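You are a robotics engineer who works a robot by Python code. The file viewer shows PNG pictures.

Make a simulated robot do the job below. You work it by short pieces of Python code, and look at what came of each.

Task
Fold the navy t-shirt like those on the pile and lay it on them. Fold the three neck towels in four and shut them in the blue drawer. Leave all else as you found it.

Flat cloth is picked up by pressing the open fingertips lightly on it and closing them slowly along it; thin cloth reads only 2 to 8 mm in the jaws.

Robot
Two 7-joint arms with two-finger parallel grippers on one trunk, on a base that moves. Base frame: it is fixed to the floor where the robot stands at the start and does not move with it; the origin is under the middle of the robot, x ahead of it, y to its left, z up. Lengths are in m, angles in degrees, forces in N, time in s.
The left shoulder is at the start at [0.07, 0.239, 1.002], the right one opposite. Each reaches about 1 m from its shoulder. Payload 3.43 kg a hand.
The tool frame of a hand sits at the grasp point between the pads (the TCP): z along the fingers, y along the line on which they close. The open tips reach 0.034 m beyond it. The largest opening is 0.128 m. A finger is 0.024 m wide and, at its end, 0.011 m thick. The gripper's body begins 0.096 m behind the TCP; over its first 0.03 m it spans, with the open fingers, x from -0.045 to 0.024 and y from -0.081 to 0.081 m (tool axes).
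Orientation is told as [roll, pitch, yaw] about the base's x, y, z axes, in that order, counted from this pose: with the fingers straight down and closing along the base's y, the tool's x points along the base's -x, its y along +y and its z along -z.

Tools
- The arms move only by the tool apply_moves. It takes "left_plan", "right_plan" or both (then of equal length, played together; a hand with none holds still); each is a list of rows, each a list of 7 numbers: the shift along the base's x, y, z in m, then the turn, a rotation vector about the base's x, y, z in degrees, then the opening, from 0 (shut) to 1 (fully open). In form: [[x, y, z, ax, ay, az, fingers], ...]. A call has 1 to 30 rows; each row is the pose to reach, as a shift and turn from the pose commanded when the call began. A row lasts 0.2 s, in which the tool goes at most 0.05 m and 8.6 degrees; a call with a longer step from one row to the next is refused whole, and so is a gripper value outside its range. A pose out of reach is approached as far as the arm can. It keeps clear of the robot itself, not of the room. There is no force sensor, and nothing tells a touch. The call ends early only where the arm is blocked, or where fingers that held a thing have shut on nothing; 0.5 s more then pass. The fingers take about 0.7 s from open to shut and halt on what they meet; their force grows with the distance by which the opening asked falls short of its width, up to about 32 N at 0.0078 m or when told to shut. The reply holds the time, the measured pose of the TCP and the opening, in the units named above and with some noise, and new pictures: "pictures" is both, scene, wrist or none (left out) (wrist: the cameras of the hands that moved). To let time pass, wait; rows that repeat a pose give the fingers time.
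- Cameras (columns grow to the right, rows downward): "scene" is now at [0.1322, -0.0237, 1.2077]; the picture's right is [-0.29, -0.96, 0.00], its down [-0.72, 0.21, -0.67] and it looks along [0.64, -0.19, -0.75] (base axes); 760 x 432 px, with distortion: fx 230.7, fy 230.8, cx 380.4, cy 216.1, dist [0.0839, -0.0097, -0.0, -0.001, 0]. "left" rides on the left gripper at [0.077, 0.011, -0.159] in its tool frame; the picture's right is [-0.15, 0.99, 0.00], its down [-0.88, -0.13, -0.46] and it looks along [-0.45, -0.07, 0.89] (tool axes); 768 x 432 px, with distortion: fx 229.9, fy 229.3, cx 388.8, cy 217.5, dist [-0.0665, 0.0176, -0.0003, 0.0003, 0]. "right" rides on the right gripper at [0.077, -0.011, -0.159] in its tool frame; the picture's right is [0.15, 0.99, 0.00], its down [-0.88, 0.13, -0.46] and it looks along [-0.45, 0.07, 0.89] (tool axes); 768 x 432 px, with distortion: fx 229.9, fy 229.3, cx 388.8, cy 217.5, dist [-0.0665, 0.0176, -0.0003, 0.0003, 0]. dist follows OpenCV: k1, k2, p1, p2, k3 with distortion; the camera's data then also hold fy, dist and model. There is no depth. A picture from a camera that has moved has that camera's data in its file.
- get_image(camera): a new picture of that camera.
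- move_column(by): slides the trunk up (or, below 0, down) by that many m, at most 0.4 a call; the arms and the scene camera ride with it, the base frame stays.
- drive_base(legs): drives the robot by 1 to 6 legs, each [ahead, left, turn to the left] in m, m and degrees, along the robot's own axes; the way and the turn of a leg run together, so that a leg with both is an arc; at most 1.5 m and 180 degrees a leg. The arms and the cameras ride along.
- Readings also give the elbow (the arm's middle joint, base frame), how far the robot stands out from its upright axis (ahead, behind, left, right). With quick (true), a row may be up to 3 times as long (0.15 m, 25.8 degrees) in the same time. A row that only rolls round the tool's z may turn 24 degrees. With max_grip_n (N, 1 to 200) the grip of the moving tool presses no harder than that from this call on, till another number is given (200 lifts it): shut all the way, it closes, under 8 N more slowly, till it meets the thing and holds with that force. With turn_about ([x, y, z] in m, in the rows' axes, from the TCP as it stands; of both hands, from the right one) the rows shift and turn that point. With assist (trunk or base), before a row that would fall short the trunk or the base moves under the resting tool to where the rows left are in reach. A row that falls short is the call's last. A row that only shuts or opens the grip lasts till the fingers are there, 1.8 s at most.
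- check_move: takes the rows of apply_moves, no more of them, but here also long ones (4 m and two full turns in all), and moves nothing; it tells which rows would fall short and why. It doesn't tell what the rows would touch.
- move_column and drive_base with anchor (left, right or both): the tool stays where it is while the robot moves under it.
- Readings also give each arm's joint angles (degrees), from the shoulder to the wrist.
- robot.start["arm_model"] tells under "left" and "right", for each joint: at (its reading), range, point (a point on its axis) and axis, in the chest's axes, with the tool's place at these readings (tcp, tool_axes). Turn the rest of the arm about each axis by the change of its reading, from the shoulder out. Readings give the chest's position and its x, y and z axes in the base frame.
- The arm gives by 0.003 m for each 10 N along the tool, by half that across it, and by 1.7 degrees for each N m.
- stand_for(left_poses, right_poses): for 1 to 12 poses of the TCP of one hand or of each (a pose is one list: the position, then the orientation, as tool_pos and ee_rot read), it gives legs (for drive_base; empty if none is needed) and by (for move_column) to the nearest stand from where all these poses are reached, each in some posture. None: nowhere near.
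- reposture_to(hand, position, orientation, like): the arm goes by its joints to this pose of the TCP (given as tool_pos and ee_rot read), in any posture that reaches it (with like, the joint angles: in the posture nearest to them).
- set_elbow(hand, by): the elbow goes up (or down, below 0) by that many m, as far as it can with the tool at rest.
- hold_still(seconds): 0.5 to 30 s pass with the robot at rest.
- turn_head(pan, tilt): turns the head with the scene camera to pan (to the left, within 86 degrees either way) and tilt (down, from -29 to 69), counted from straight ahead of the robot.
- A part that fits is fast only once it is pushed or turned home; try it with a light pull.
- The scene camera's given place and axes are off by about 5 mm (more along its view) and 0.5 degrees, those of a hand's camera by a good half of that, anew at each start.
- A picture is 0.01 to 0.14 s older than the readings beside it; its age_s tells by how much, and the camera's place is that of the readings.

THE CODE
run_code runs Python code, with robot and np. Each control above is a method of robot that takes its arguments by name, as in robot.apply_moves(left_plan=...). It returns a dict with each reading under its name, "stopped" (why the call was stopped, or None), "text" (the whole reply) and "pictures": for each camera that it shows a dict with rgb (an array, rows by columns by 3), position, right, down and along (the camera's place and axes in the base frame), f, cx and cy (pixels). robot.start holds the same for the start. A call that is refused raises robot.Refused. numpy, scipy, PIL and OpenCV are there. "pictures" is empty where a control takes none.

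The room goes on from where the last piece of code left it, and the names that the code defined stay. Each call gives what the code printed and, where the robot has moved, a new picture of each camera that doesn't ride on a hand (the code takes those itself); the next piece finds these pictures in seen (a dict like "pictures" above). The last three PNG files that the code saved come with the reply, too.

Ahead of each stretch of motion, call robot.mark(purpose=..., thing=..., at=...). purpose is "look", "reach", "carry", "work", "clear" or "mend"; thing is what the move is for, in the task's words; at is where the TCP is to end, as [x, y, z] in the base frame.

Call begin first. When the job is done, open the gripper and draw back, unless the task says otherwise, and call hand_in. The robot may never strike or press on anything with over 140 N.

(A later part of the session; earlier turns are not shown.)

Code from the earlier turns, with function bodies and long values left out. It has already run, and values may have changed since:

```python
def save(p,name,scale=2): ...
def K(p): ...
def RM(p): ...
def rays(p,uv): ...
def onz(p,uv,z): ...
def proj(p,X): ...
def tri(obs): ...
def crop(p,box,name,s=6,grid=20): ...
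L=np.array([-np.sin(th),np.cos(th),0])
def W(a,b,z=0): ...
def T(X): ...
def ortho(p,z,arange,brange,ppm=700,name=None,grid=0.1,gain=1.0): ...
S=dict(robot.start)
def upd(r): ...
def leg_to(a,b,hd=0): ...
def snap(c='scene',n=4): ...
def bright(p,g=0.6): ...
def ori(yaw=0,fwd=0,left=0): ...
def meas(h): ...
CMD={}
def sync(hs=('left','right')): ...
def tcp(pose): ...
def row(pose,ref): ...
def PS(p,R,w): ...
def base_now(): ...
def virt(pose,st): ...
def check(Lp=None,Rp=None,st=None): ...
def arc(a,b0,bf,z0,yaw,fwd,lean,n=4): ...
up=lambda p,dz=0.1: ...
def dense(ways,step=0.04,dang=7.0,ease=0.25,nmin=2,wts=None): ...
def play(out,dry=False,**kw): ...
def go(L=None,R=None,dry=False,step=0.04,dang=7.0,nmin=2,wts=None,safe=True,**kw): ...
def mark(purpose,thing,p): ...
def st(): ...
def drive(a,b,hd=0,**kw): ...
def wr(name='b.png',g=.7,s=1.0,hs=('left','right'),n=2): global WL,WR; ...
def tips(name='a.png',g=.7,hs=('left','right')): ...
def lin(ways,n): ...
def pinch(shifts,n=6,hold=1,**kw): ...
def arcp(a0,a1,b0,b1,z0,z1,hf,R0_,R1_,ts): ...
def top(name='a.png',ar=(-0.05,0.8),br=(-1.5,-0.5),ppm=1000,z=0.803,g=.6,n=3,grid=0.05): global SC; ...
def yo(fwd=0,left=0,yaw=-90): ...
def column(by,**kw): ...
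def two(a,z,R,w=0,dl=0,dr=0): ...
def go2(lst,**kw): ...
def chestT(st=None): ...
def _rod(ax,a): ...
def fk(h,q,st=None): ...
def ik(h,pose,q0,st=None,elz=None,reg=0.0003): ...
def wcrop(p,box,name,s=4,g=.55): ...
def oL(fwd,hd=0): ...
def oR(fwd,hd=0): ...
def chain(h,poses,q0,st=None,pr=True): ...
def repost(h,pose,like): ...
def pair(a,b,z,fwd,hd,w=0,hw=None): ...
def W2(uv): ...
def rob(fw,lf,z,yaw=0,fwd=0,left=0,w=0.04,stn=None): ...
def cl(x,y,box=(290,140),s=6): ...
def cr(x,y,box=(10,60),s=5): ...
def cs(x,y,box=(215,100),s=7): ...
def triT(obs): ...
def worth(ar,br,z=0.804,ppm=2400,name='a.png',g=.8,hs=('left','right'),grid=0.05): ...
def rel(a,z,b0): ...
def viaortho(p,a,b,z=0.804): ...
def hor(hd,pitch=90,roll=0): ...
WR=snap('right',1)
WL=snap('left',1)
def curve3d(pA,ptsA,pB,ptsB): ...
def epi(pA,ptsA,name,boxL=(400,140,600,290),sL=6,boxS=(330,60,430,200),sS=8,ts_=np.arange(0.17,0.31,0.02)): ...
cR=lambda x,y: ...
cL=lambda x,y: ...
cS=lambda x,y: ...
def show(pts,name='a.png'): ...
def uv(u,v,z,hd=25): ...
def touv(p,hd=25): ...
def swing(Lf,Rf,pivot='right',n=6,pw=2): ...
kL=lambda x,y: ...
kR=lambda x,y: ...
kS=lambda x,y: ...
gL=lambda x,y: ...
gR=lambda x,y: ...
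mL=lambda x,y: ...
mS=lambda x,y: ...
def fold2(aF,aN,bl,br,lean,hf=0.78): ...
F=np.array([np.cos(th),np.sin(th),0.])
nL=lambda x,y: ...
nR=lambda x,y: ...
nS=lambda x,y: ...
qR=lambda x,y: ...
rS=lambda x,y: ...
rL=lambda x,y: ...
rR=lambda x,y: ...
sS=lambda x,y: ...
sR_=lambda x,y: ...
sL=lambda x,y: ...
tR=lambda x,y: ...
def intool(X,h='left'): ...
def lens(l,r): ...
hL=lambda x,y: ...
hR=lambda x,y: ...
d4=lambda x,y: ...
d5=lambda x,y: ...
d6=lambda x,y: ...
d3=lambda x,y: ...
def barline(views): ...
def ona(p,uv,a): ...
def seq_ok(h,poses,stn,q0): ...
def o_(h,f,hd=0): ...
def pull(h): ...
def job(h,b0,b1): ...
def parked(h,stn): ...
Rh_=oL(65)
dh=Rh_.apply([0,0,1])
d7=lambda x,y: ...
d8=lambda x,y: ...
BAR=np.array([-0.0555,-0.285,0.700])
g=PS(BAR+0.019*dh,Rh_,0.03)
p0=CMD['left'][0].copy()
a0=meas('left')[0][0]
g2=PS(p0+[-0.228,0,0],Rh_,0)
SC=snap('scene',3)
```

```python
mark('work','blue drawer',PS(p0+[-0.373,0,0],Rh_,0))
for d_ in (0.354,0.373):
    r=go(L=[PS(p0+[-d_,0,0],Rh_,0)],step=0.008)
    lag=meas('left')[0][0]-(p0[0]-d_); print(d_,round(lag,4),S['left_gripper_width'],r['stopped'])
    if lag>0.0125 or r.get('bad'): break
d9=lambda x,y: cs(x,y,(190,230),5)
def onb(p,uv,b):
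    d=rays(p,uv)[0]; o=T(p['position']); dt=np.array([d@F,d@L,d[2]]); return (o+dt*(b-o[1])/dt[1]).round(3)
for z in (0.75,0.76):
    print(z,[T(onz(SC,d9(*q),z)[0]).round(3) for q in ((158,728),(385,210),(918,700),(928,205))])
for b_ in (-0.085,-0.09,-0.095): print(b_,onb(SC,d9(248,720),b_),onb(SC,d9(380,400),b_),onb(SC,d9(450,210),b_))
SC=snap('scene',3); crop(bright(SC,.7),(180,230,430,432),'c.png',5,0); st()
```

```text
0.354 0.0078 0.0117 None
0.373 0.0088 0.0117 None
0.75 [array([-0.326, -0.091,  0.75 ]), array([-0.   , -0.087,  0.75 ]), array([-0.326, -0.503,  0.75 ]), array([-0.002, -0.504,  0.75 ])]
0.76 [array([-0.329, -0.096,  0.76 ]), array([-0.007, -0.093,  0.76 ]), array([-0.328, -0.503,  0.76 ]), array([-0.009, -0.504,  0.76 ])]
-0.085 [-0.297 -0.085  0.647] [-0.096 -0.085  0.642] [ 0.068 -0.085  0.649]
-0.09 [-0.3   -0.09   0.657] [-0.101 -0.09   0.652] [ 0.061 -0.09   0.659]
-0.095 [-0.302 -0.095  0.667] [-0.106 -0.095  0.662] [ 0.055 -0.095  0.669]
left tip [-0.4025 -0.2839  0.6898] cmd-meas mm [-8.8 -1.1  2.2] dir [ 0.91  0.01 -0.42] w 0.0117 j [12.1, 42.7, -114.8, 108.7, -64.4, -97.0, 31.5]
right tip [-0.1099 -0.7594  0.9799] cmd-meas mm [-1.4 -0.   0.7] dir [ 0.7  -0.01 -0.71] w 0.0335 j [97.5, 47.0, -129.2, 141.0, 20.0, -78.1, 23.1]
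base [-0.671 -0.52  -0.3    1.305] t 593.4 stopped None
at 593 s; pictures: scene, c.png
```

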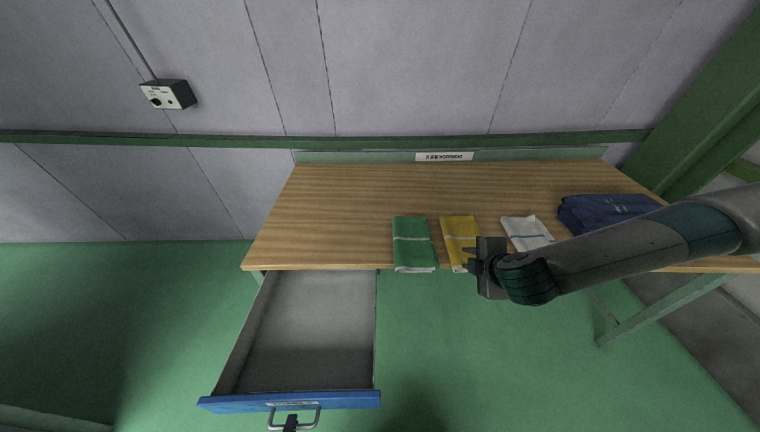

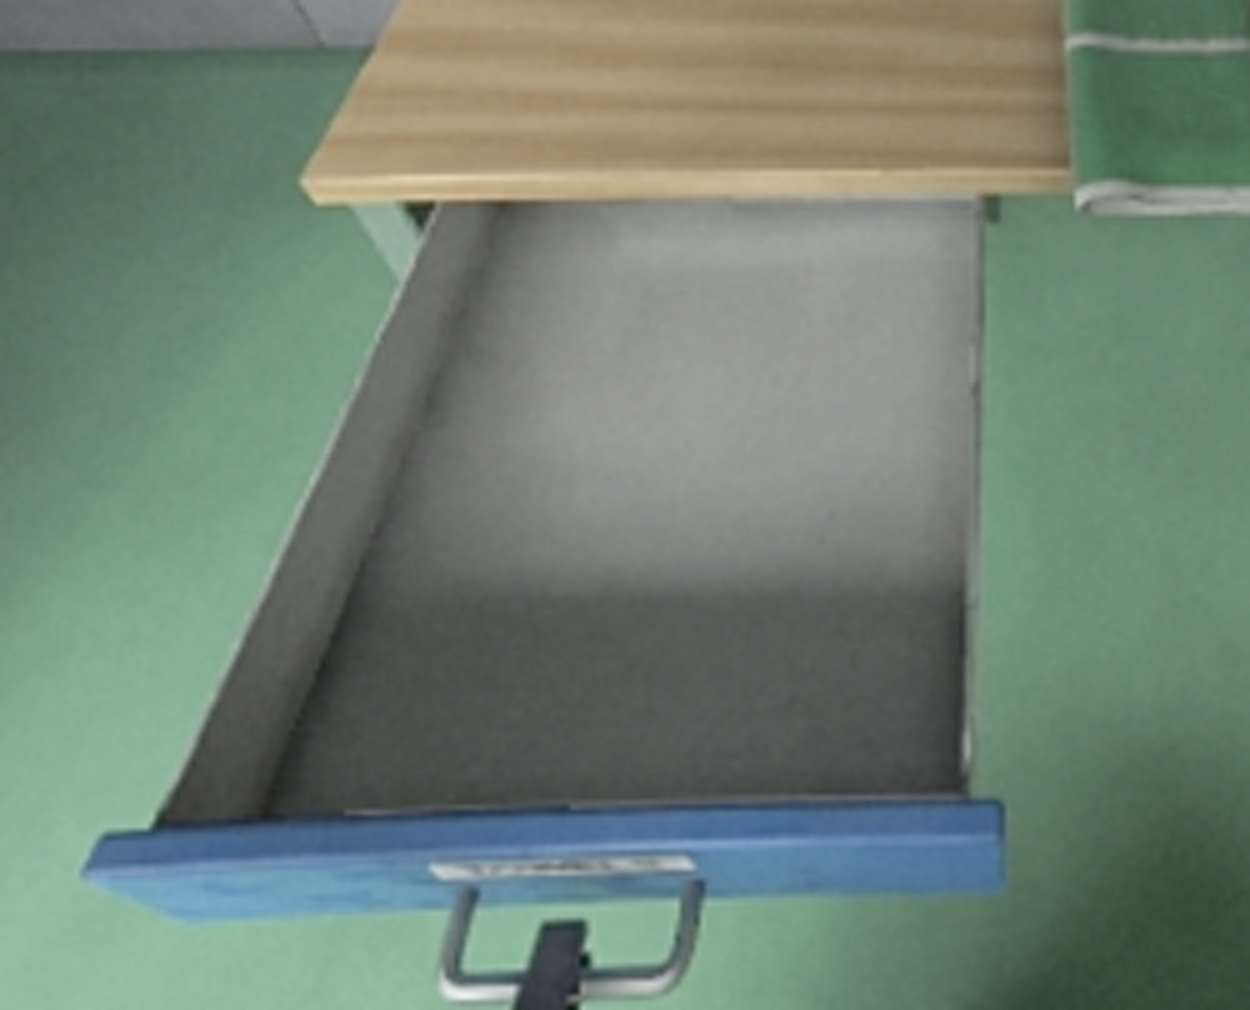

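```python
pm=meas('left')[0]
rel=PS(pm+[-0.002,0,0.001],Rh_,0.036)
bG,bY=-0.642,-0.850
Lw=[PS(pm-0.045*dh,Rh_,0.038),PS([-0.435,-0.29,0.80],oL(70),0.04),PS([-0.33,-0.38,0.86],oL(72),0.05),PS([-0.17,-0.58,0.86],oL(80),0.07),PS([-0.085,bG,0.808],oL(86),0.085)]
c0=CMD['right']
Rw=[c0,c0,PS([-0.11,-0.80,0.95],oR(55),0.05),PS([-0.10,-0.85,0.86],oR(76),0.07),PS([-0.085,bY,0.808],oR(86),0.085)]
go([rel]+Lw,[c0]+Rw,dry=True)
def carry(h,b0,b1,zf=0.665,af=-0.035):
    return [PS([-0.007,b0,0.808],o_(h,86),0),PS([0.005,b0,0.87],o_(h,72),0),PS([0.03,b0,0.98],o_(h,45),0),PS([0.03,b0,1.09],o_(h,22),0),PS([-0.04,(b0+b1)/2,1.11],o_(h,15),0),PS([af-0.02,b1,1.06],o_(h,12),0),PS([af-0.02,b1,zf+0.26],o_(h,12),0),PS([af-0.15,b1,zf+0.15],o_(h,20),0),PS([af-0.255,b1,zf+0.035],o_(h,22),0)]
print(check(Lw+carry('left',bG,-0.185),Rw+carry('right',bY,-0.385))['text'])
```

```text
19 rows: every row is in reach
every row is in reach
at 593 s; pictures: scene
```

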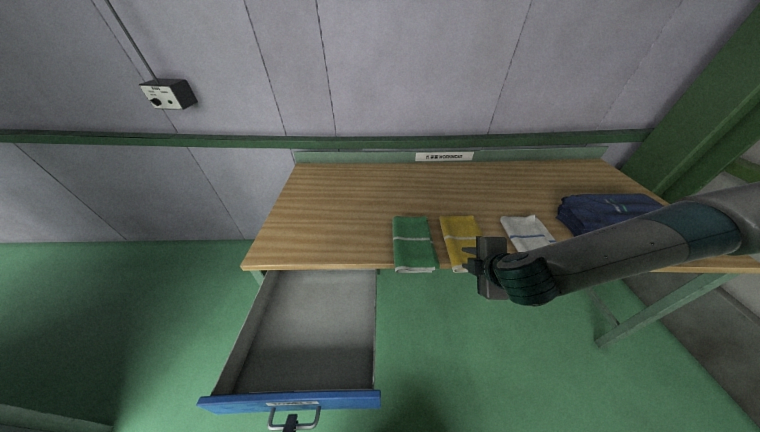

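```python
def handpts(pose):
    p,R_,w=pose; P_=[]
    for s in (-1,1):
        for z in np.linspace(0,-0.13,8):
            th_=0.011 if z>-0.03 else 0.011+(-z-0.03)*0.17+0.005
            for x in (-0.012,0.012):
                P_+= [[x,s*w/2,z],[x,s*(w/2+th_),z]]
    for z in (-0.13,-0.16,-0.20):
        for x in (-0.045,-0.01,0.03):
            for y in np.linspace(-0.085,0.085,7): P_.append([x,y,z])
    for x in (0.06,0.105):
        for y in (-0.035,0.035):
            for z in (-0.175,-0.23): P_.append([x,y,z])
    for z in (-0.22,-0.26,-0.30,-0.35):
        for t in np.arange(0,6.28,0.78): P_.append([0.055*np.cos(t),0.055*np.sin(t),z])
    return p+R_.apply(np.array(P_))
DO=0.365
def boxes():
    return {'panel':([-0.021-DO,-0.51,0.65],[0.003-DO,-0.06,0.772]),'wallL':([-DO,-0.083,0.655],[0.1,-0.075,0.76]),'wallR':([-DO,-0.497,0.655],[0.1,-0.487,0.76]),
            'floor':([-DO,-0.49,0.65],[0.1,-0.08,0.665]),'table':([0,-1.8,0.77],[0.75,0,0.8005]),'handle':([-0.062-DO,-0.35,0.694],[-0.02-DO,-0.22,0.706])}
def clear(h,way,skip=0):
    out=dense({h:[CMD[h]]+list(way)},0.02,4)[h][skip:]; res={}
    for i,ps in enumerate(out):
        X=handpts(ps)
        for k,(lo,hi) in boxes().items():
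            d=np.linalg.norm(np.maximum(0,np.maximum(np.array(lo)-X,X-np.array(hi))),axis=1).min()
            if k not in res or d<res[k][0]: res[k]=(round(float(d),3),i,len(out))
    return res
print(clear('left',[rel]+Lw,3)); print(clear('right',Rw))
```

```text
{'panel': (0.034, 22, 33), 'wallL': (0.2, 0, 33), 'wallR': (0.046, 22, 33), 'floor': (0.091, 0, 33), 'table': (0.088, 32, 33), 'handle': (0.024, 1, 33)}
{'panel': (0.29, 13, 14), 'wallL': (0.68, 0, 14), 'wallR': (0.304, 13, 14), 'floor': (0.322, 13, 14), 'table': (0.088, 13, 14), 'handle': (0.461, 13, 14)}
at 593 s; pictures: none, as the robot has not moved
```

```python
mark('clear','blue drawer',Lw[0])
go(L=[rel],nmin=3)
mark('reach','green and yellow neck towels',Lw[-1])
go(Lw,Rw,step=0.035,wts=[2,1,1,1,1.3]); st()
wr(n=3); tips('a.png')
```

```text
left tip [-0.0841 -0.6422  0.8077] cmd-meas mm [-0.9  0.2  0.3] dir [ 1.    0.   -0.07] w 0.084 j [26.3, -0.7, -88.2, 75.8, -60.9, -82.2, 11.0]
right tip [-0.0843 -0.8506  0.8069] cmd-meas mm [-0.7  0.6  1.1] dir [ 1.   -0.   -0.07] w 0.0835 j [49.3, 47.5, -122.7, 100.1, -55.8, -85.7, 46.2]
base [-0.671 -0.52  -0.3    1.305] t 599.5 stopped None
at 600 s; pictures: scene, b.png, a.png
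```

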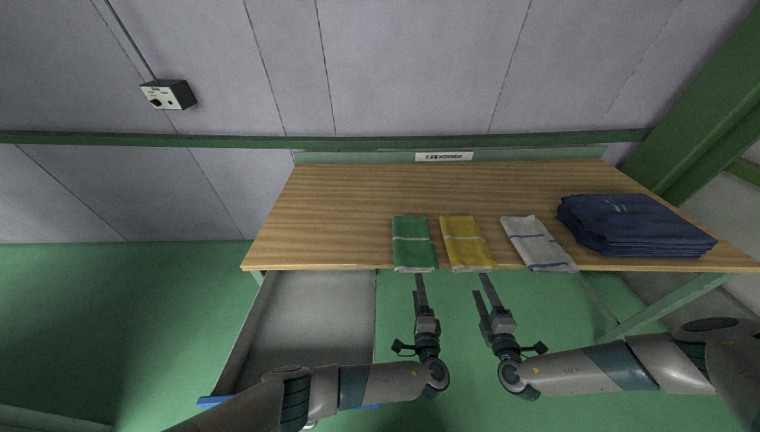

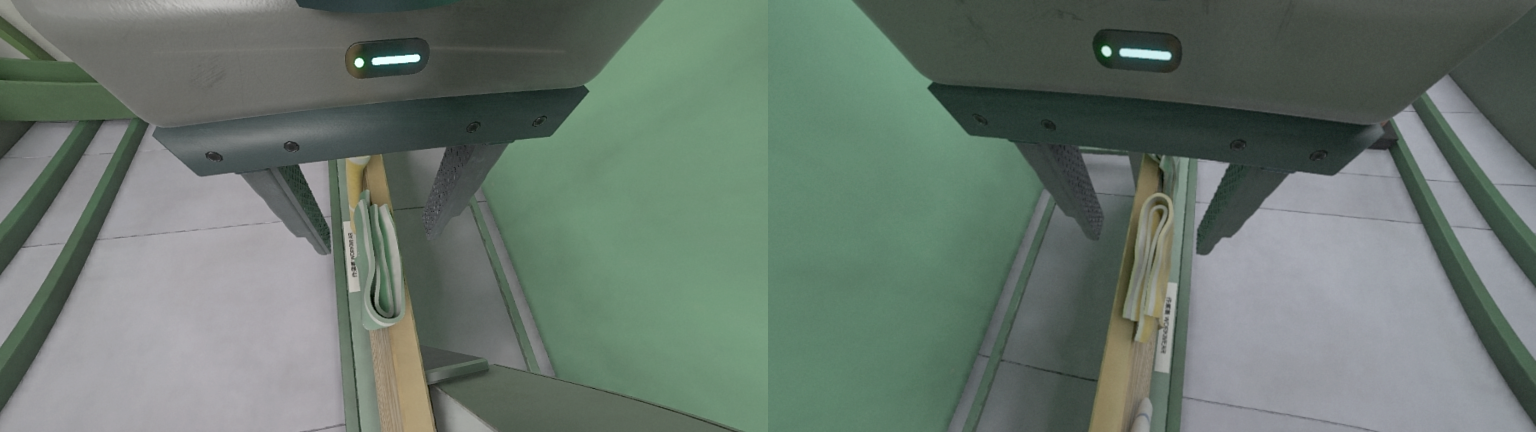

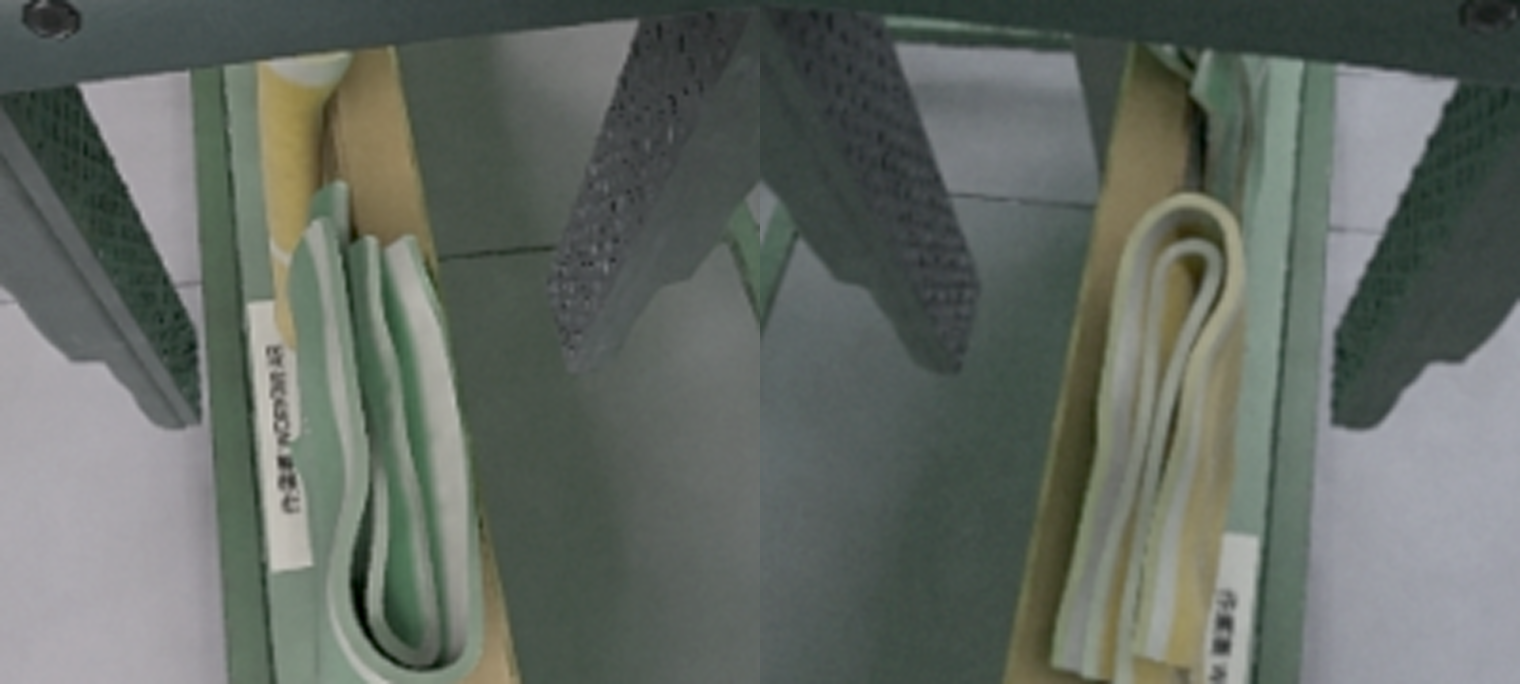

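```python
def tp(x,y):  # pixel of the tips() picture
    x=x%760; return W2((767-489+(x+.5)/3.8-.5,431-289+(y+.5)/3.8-.5))
print([ona(WL,tp(*q),-0.028) for q in ((350,430),(470,430),(320,225),(430,675))])
print([ona(WR,tp(*q),-0.028) for q in ((1205,440),(1098,440),(1195,195),(1165,660))])
print(ona(WL,tp(430,230),0.0),ona(WL,tp(352,210),0.0))
gl=PS([-0.007,bG,0.807],oL(86),0.08); gr=PS([-0.007,bY,0.807],oR(86),0.08)
mark('reach','green and yellow neck towels',gl)
go([gl],[gr],step=0.02)
pinch({'left':[0,0,0.002],'right':[0,0,0.002]},n=6,hold=2); st()
wr(n=2); tips('a.png')
```

```text
[array([-0.028, -0.64 ,  0.814]), array([-0.028, -0.635,  0.779]), array([-0.028, -0.71 ,  0.815]), array([-0.028, -0.571,  0.802])]
[array([-0.028, -0.854,  0.822]), array([-0.028, -0.858,  0.79 ]), array([-0.028, -0.77 ,  0.809]), array([-0.028, -0.914,  0.818])]
[ 0.    -0.72   0.773] [ 0.    -0.732  0.8  ]
left tip [-0.0054 -0.6421  0.8084] cmd-meas mm [-1.6  0.1  0.6] dir [ 1.    0.   -0.07] w 0.0189 j [32.2, -2.9, -85.9, 66.3, -56.7, -75.2, 15.1]
right tip [-0.0062 -0.8509  0.8089] cmd-meas mm [-0.8  0.9  0.1] dir [ 1.   -0.   -0.08] w 0.0099 j [53.6, 44.4, -120.4, 92.1, -51.3, -77.1, 49.0]
base [-0.671 -0.52  -0.3    1.305] t 604.6 stopped None
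at 605 s; pictures: scene, b.png, a.png
```

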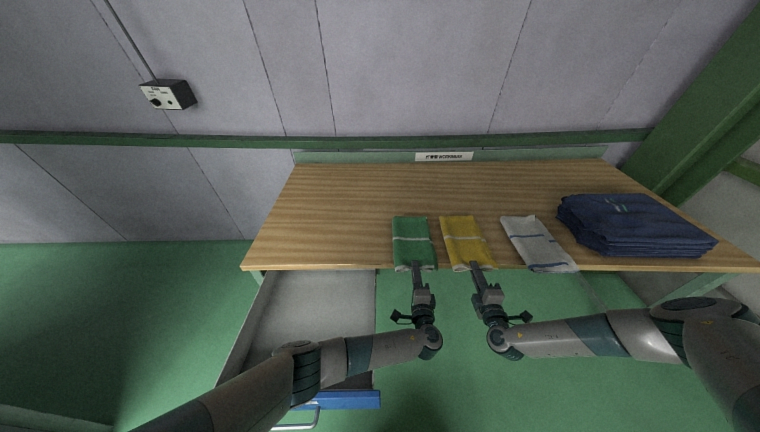

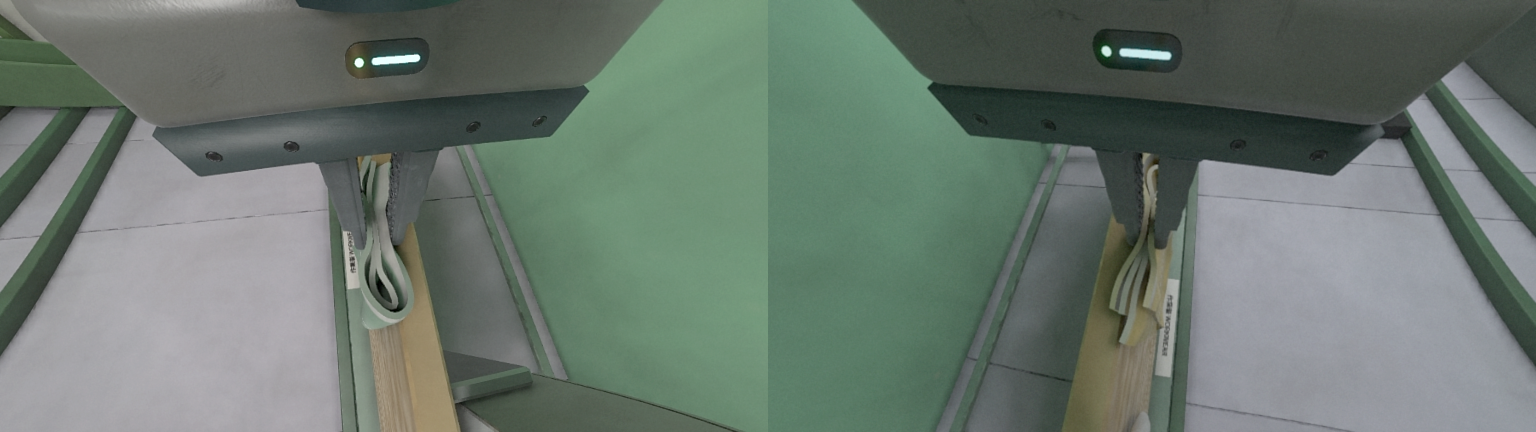

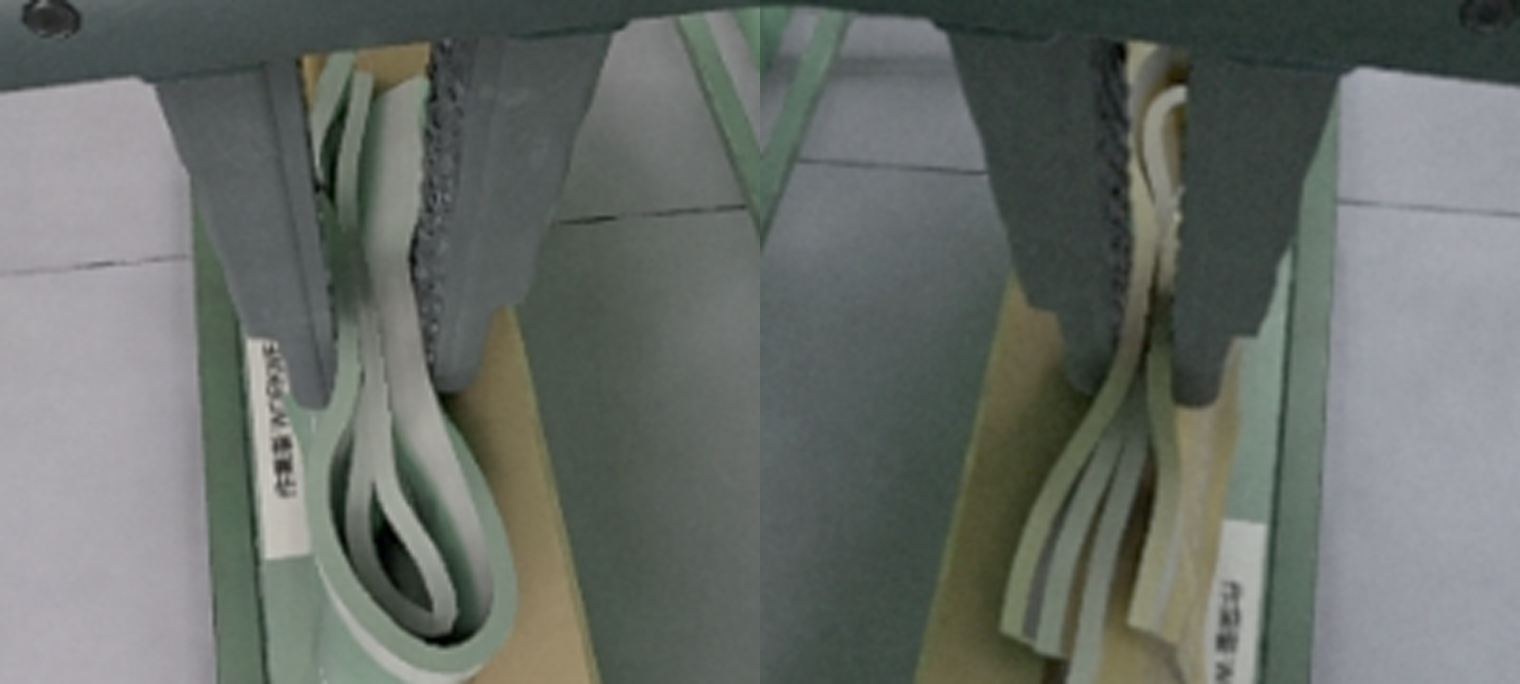

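```python
def lift(h,b0,b1):
    return [PS([0.003,b0,0.87],o_(h,72),0),PS([0.045,b0,0.97],o_(h,48),0),PS([0.08,b0,1.07],o_(h,26),0),PS([0.05,b0+0.06,1.105],o_(h,18),0),PS([-0.03,(b0+b1)/2+0.05,1.10],o_(h,14),0),PS([-0.065,b1,1.06],o_(h,12),0)]
bG1,bY1=-0.180,-0.378
Lw=lift('left',bG,bG1); Rw=lift('right',bY,bY1)
print(clear('left',Lw,3)); 
mark('carry','green and yellow neck towels',Lw[-1])
go(Lw,Rw,step=0.03,dang=6); st()
wr(n=1); SC=snap('scene',2); crop(bright(SC,.7),(160,180,460,432),'c.png',4,0)
```

```text
{'panel': (0.195, 0, 38), 'wallL': (0.31, 37, 38), 'wallR': (0.136, 0, 38), 'floor': (0.207, 0, 38), 'table': (0.061, 0, 38), 'handle': (0.32, 0, 38)}
left tip [-0.0639 -0.1795  1.0596] cmd-meas mm [-1.1 -0.5  0.4] dir [ 0.21 -0.   -0.98] w 0.0104 j [78.7, 58.1, -71.2, 112.0, 78.1, -93.3, -38.3]
right tip [-0.064  -0.3783  1.0595] cmd-meas mm [-1.   0.3  0.5] dir [ 0.21 -0.   -0.98] w 0.0097 j [109.1, -5.4, -111.8, 84.8, 99.5, -68.3, -3.0]
base [-0.671 -0.52  -0.3    1.305] t 611.5 stopped None
at 614 s; pictures: scene, b.png, c.png
```

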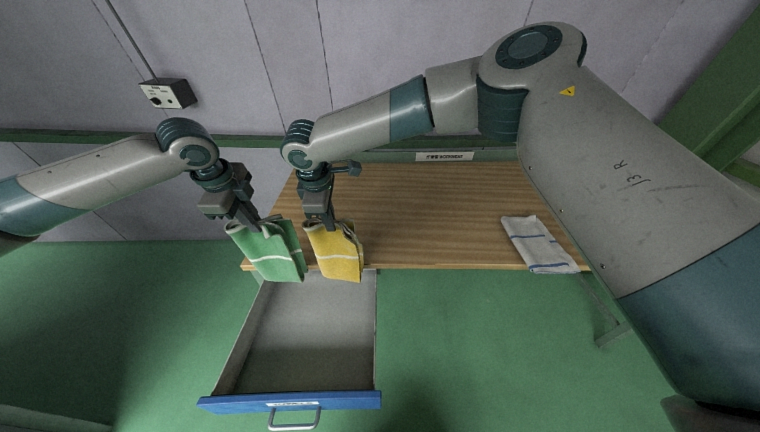

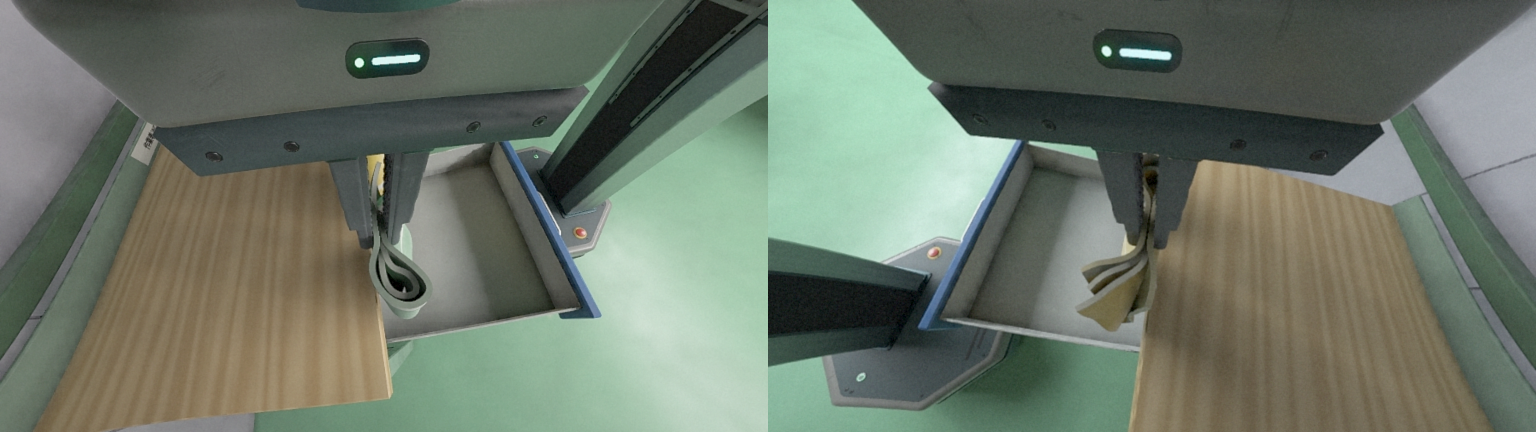

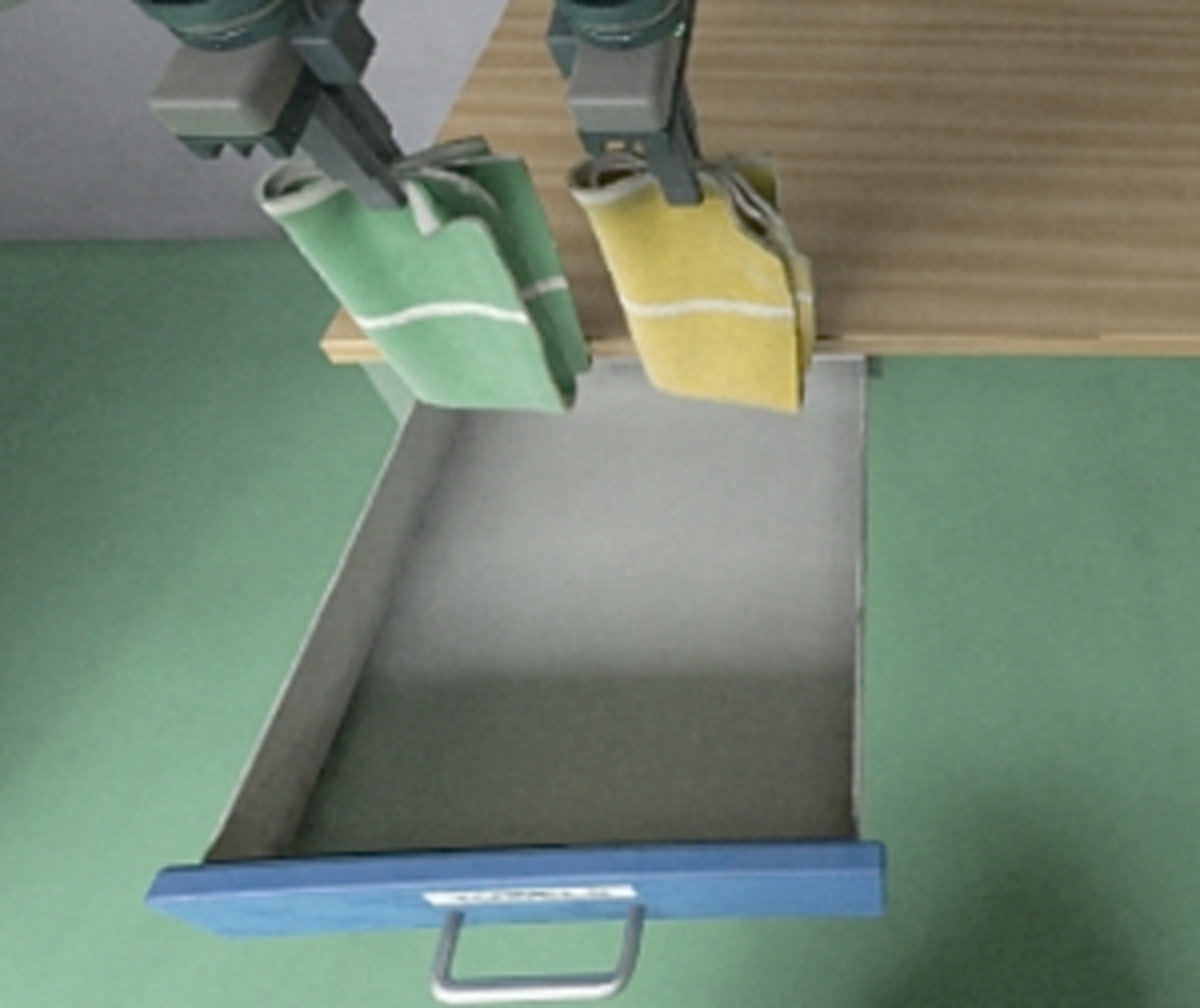

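```python
wr(n=3); SC=snap('scene',3)
wcrop(WL,(350,120,620,370),'a.png',4,.7); wcrop(WR,(140,120,420,370),'b.png',4,.6); crop(bright(SC,.7),(210,200,380,300),'c.png',8,0)
```

```text
at 614 s; pictures: a.png, b.png, c.png
```

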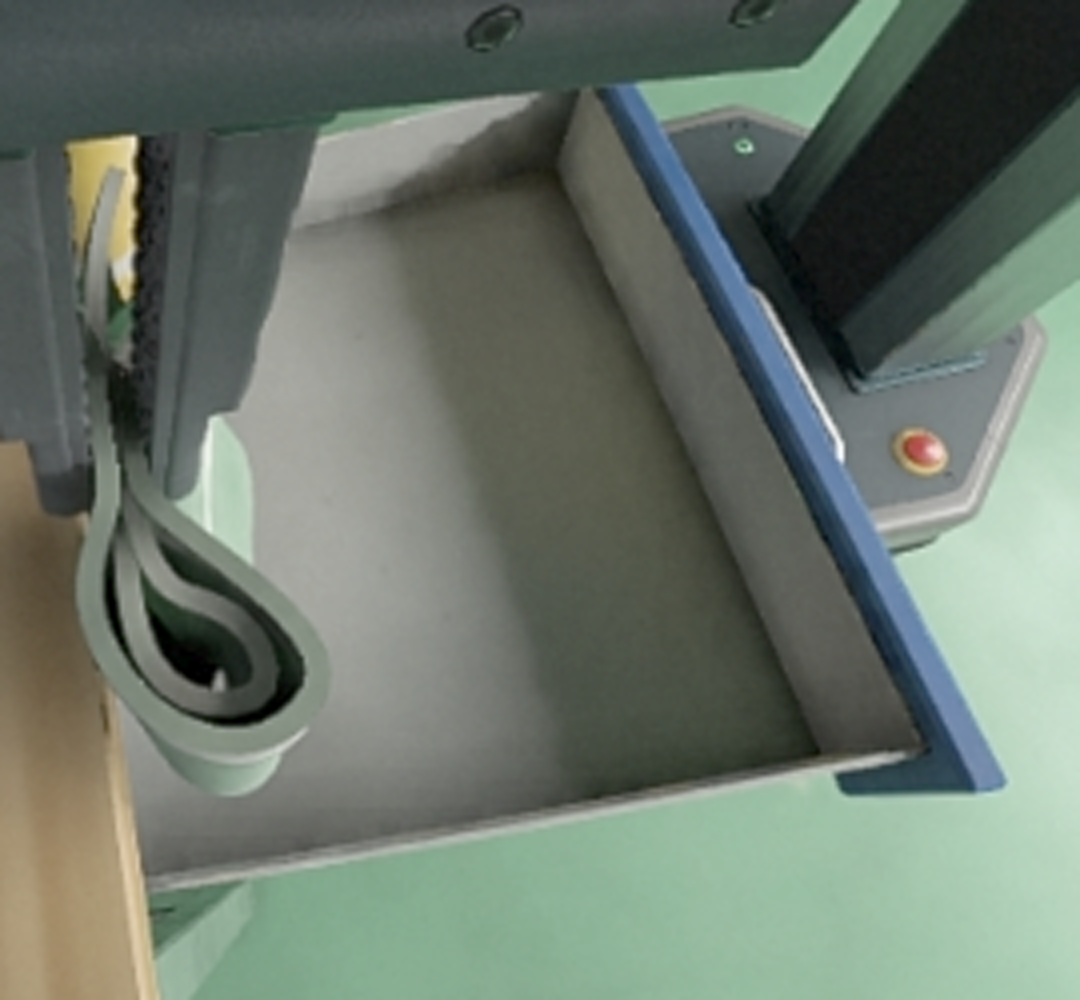

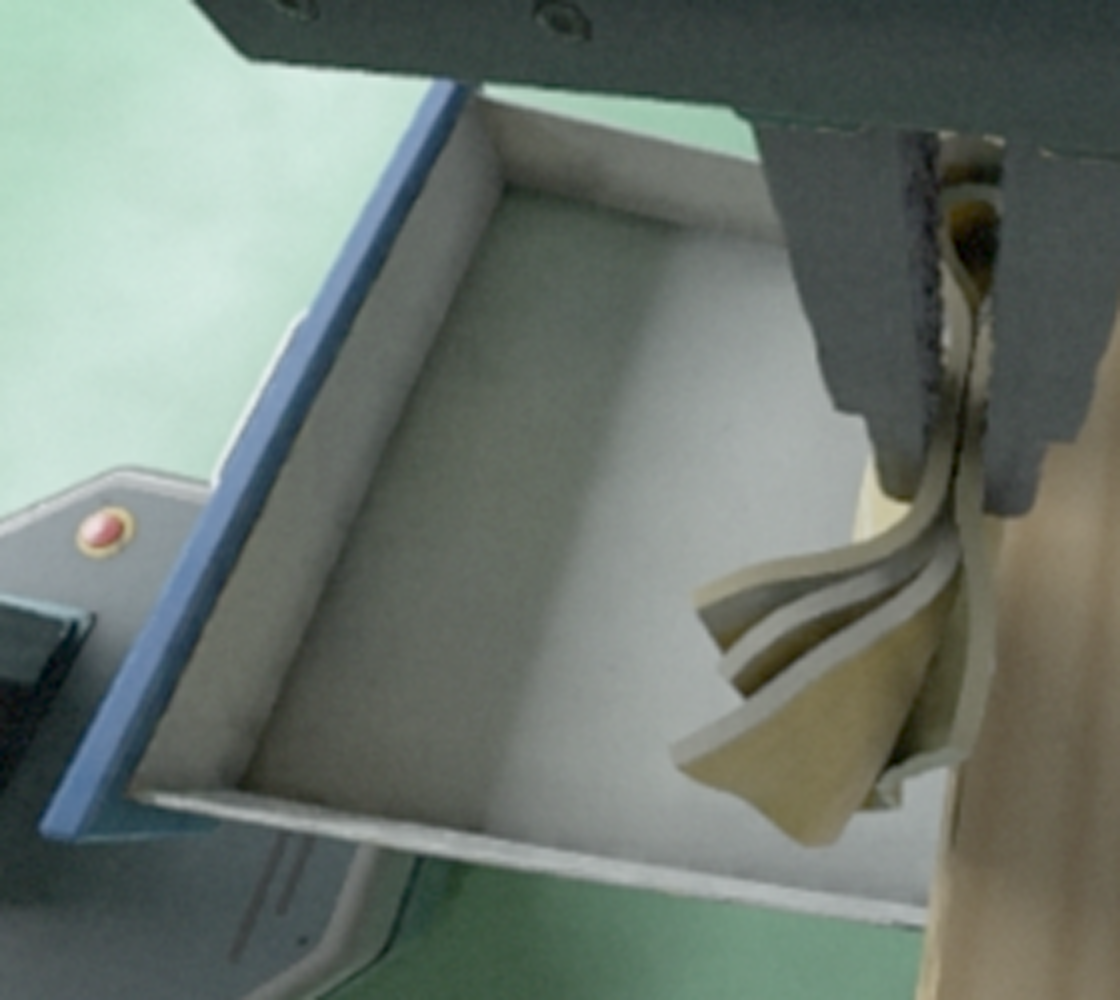

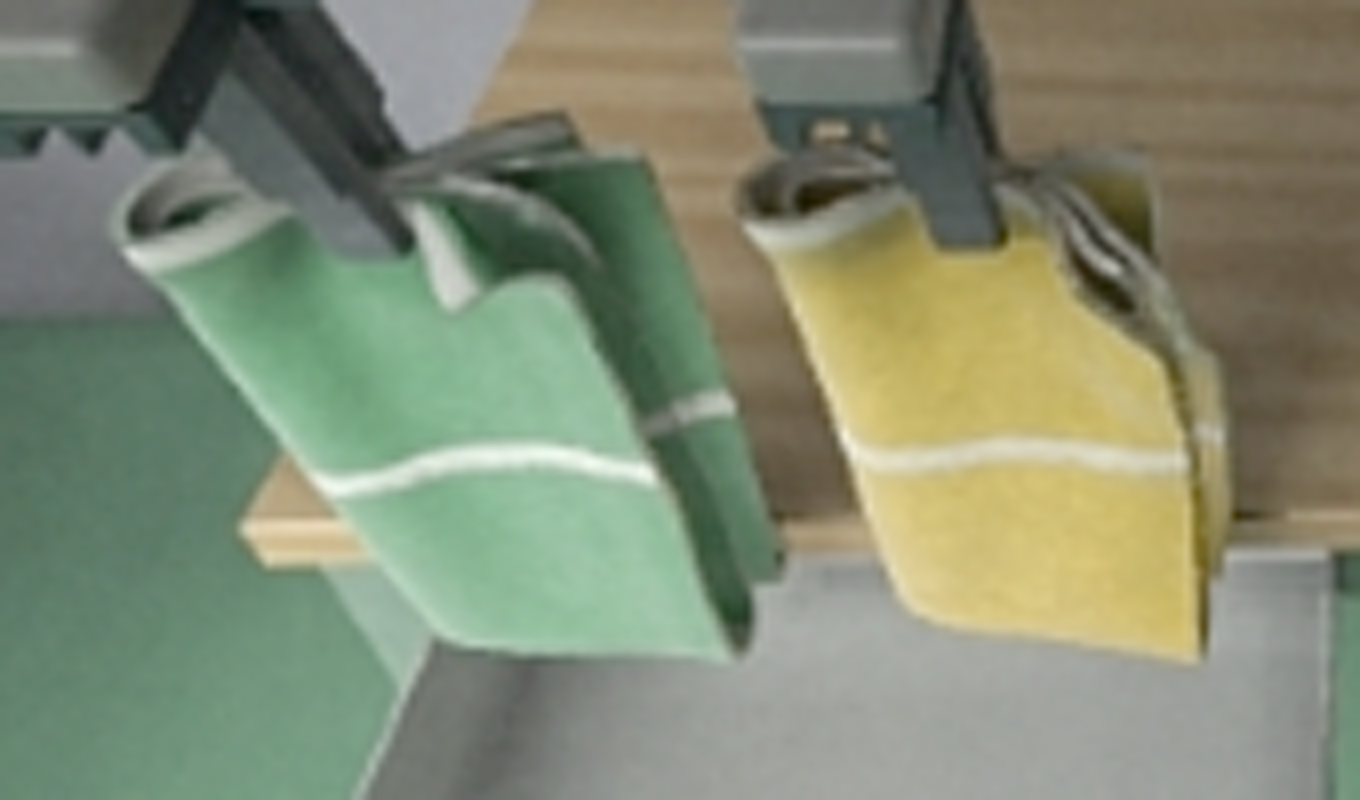

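```python
st()
wr()
SC=robot.get_image(camera='scene')['pictures']['scene']
from PIL import Image
Image.fromarray(SC['rgb']).resize((1520,864),Image.LANCZOS).save('a.png')
```

```text
left tip [-0.0639 -0.1795  1.0596] cmd-meas mm [-1.1 -0.5  0.4] dir [ 0.21 -0.   -0.98] w 0.0104 j [78.7, 58.1, -71.2, 112.0, 78.1, -93.3, -38.3]
right tip [-0.064  -0.3783  1.0595] cmd-meas mm [-1.   0.3  0.5] dir [ 0.21 -0.   -0.98] w 0.0097 j [109.1, -5.4, -111.8, 84.8, 99.5, -68.3, -3.0]
base [-0.671 -0.52  -0.3    1.305] t 611.5 stopped None
at 614 s; pictures: b.png, a.png
```

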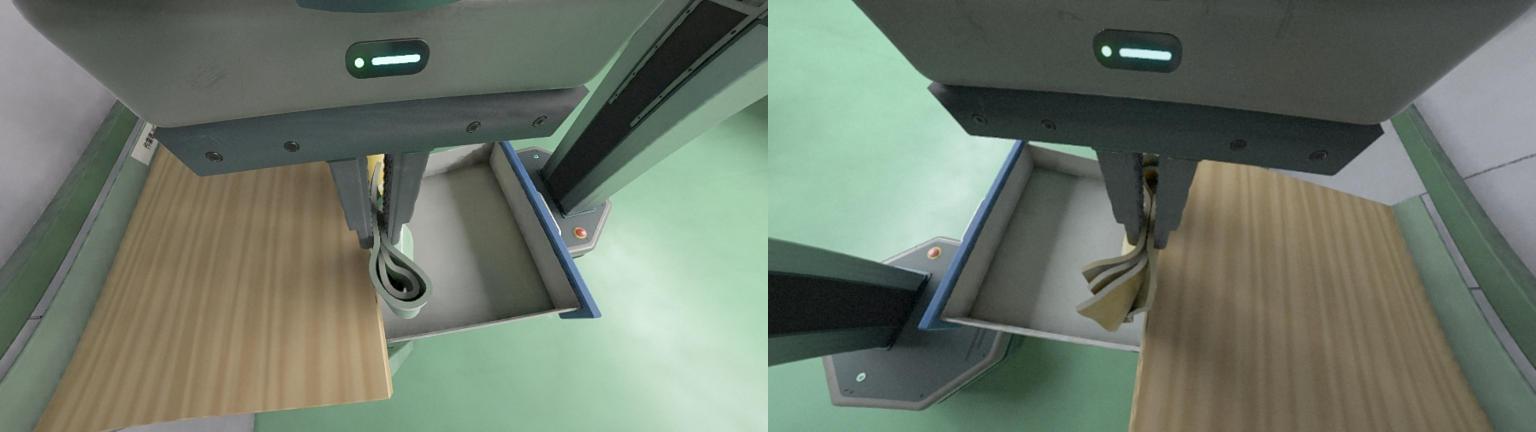

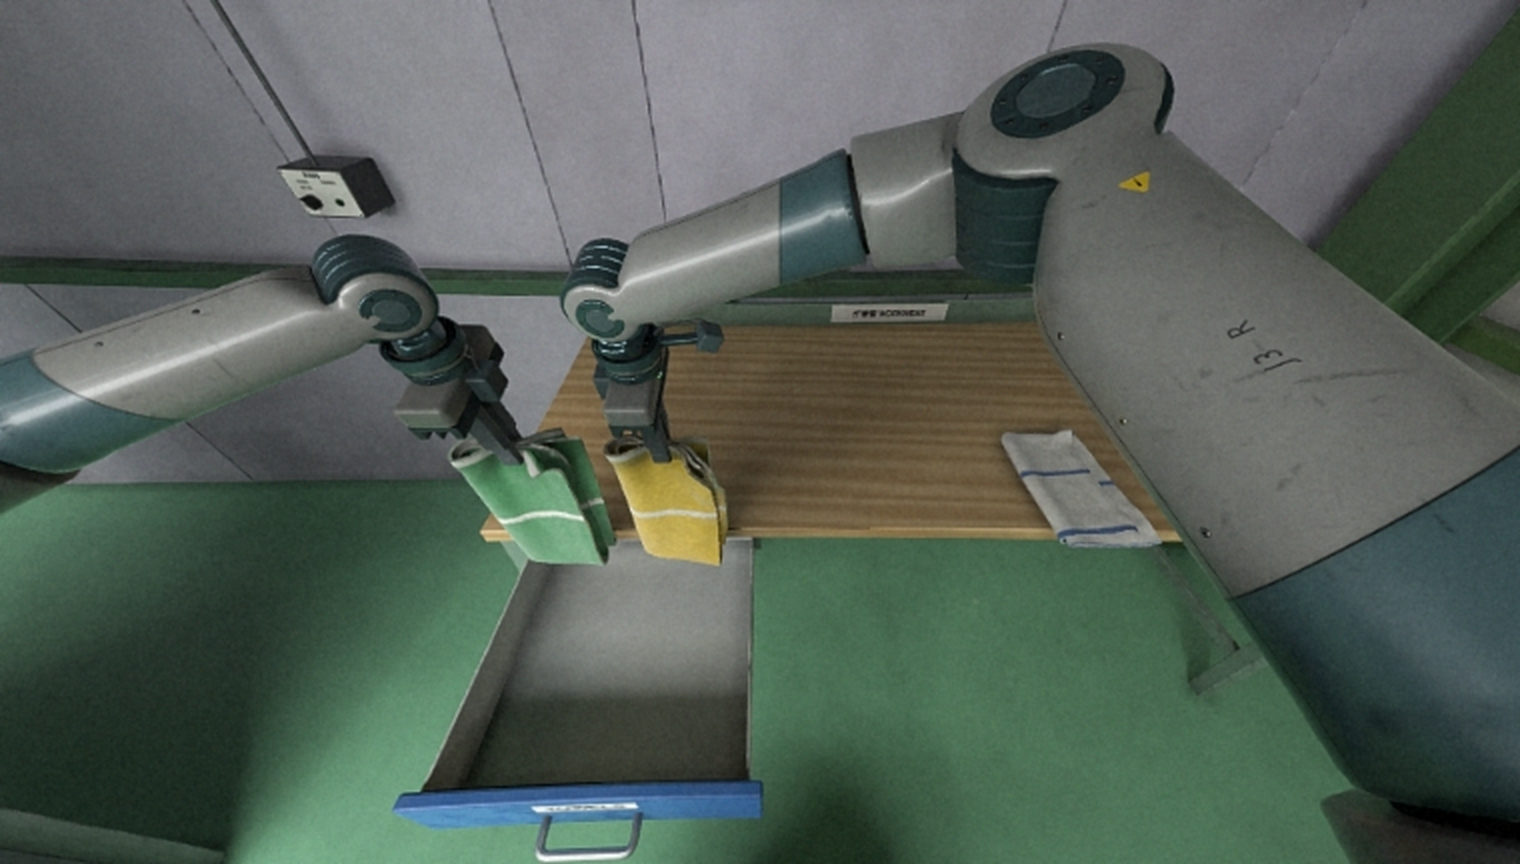

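```python
zf=0.665
def laydown(h,b,zf=0.665):
    return [PS([-0.082,b,1.02],o_(h,12),0),PS([-0.078,b,zf+0.30],o_(h,12),0),PS([-0.082,b,zf+0.25],o_(h,13),0),PS([-0.185,b,zf+0.15],o_(h,20),0),PS([-0.295,b,zf+0.04],o_(h,20),0)]
wl=laydown('left',-0.18); wr_=laydown('right',-0.378)
print(clear('left',wl)); print(clear('right',wr_))
print(go(L=wl,R=wr_,dry=True))
mark('carry','green and yellow neck towels into the blue drawer',wl[3])
go(L=wl[:4],R=wr_[:4],step=0.03)
st(); wr()
```

```text
{'panel': (0.015, 22, 23), 'wallL': (0.085, 22, 23), 'wallR': (0.268, 22, 23), 'floor': (0.036, 22, 23), 'table': (0.124, 9, 23), 'handle': (0.073, 22, 23)}
{'panel': (0.015, 22, 23), 'wallL': (0.256, 22, 23), 'wallR': (0.096, 22, 23), 'floor': (0.036, 22, 23), 'table': (0.124, 9, 23), 'handle': (0.069, 22, 23)}
12 rows: every row is in reach
{'stopped': None, 'text': 'every row is in reach', 'every row is in reach': '', 'pictures': {}}
left tip [-0.1845 -0.1802  0.8145] cmd-meas mm [-0.5  0.2  0.5] dir [ 0.34  0.   -0.94] w 0.0104 j [48.9, 65.9, -83.9, 126.4, 37.9, -67.6, -19.6]
right tip [-0.1845 -0.3778  0.8145] cmd-meas mm [-0.5 -0.2  0.5] dir [ 0.34  0.   -0.94] w 0.0097 j [82.7, -10.0, -121.4, 98.4, 57.7, -70.9, 31.3]
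base [-0.671 -0.52  -0.3    1.306] t 617.1 stopped None
at 618 s; pictures: scene, b.png
```

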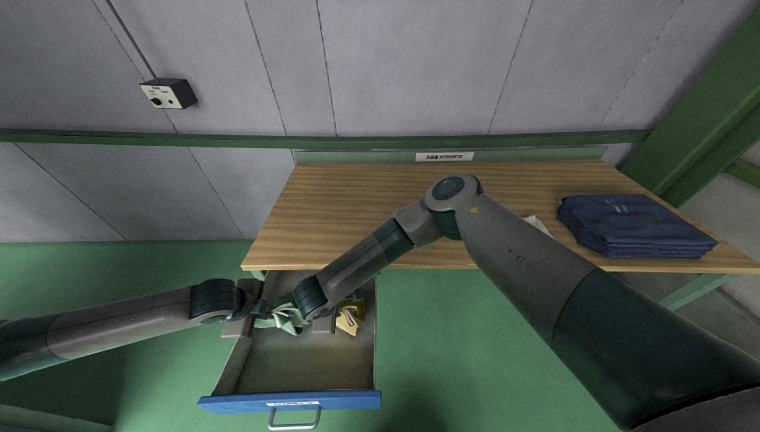

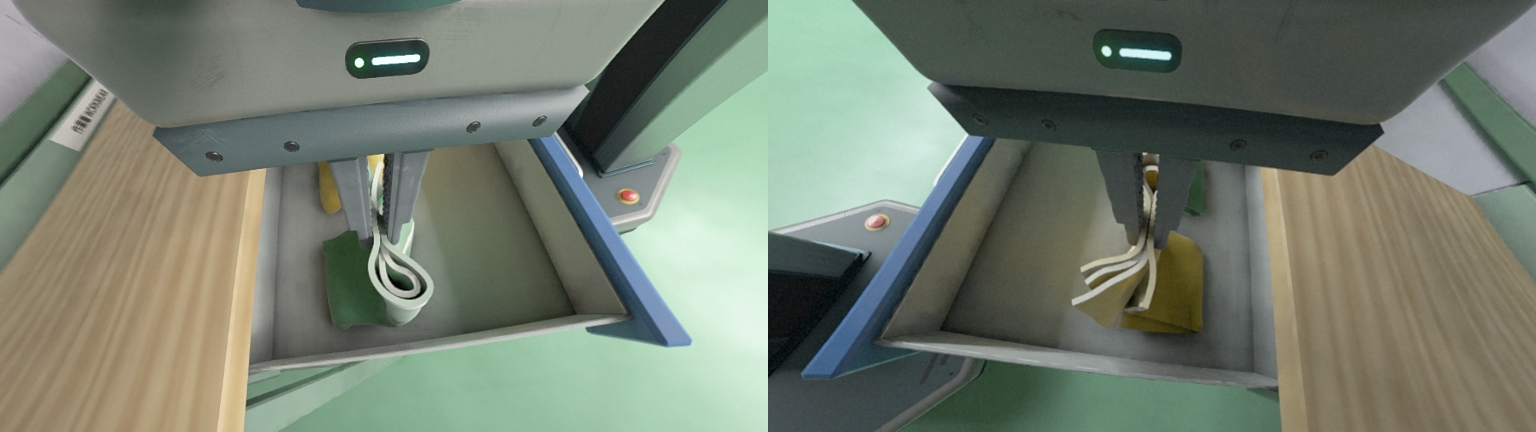

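```python
wr(s=1.3,n=3,g=.6)
```

```text
at 618 s; pictures: b.png
```

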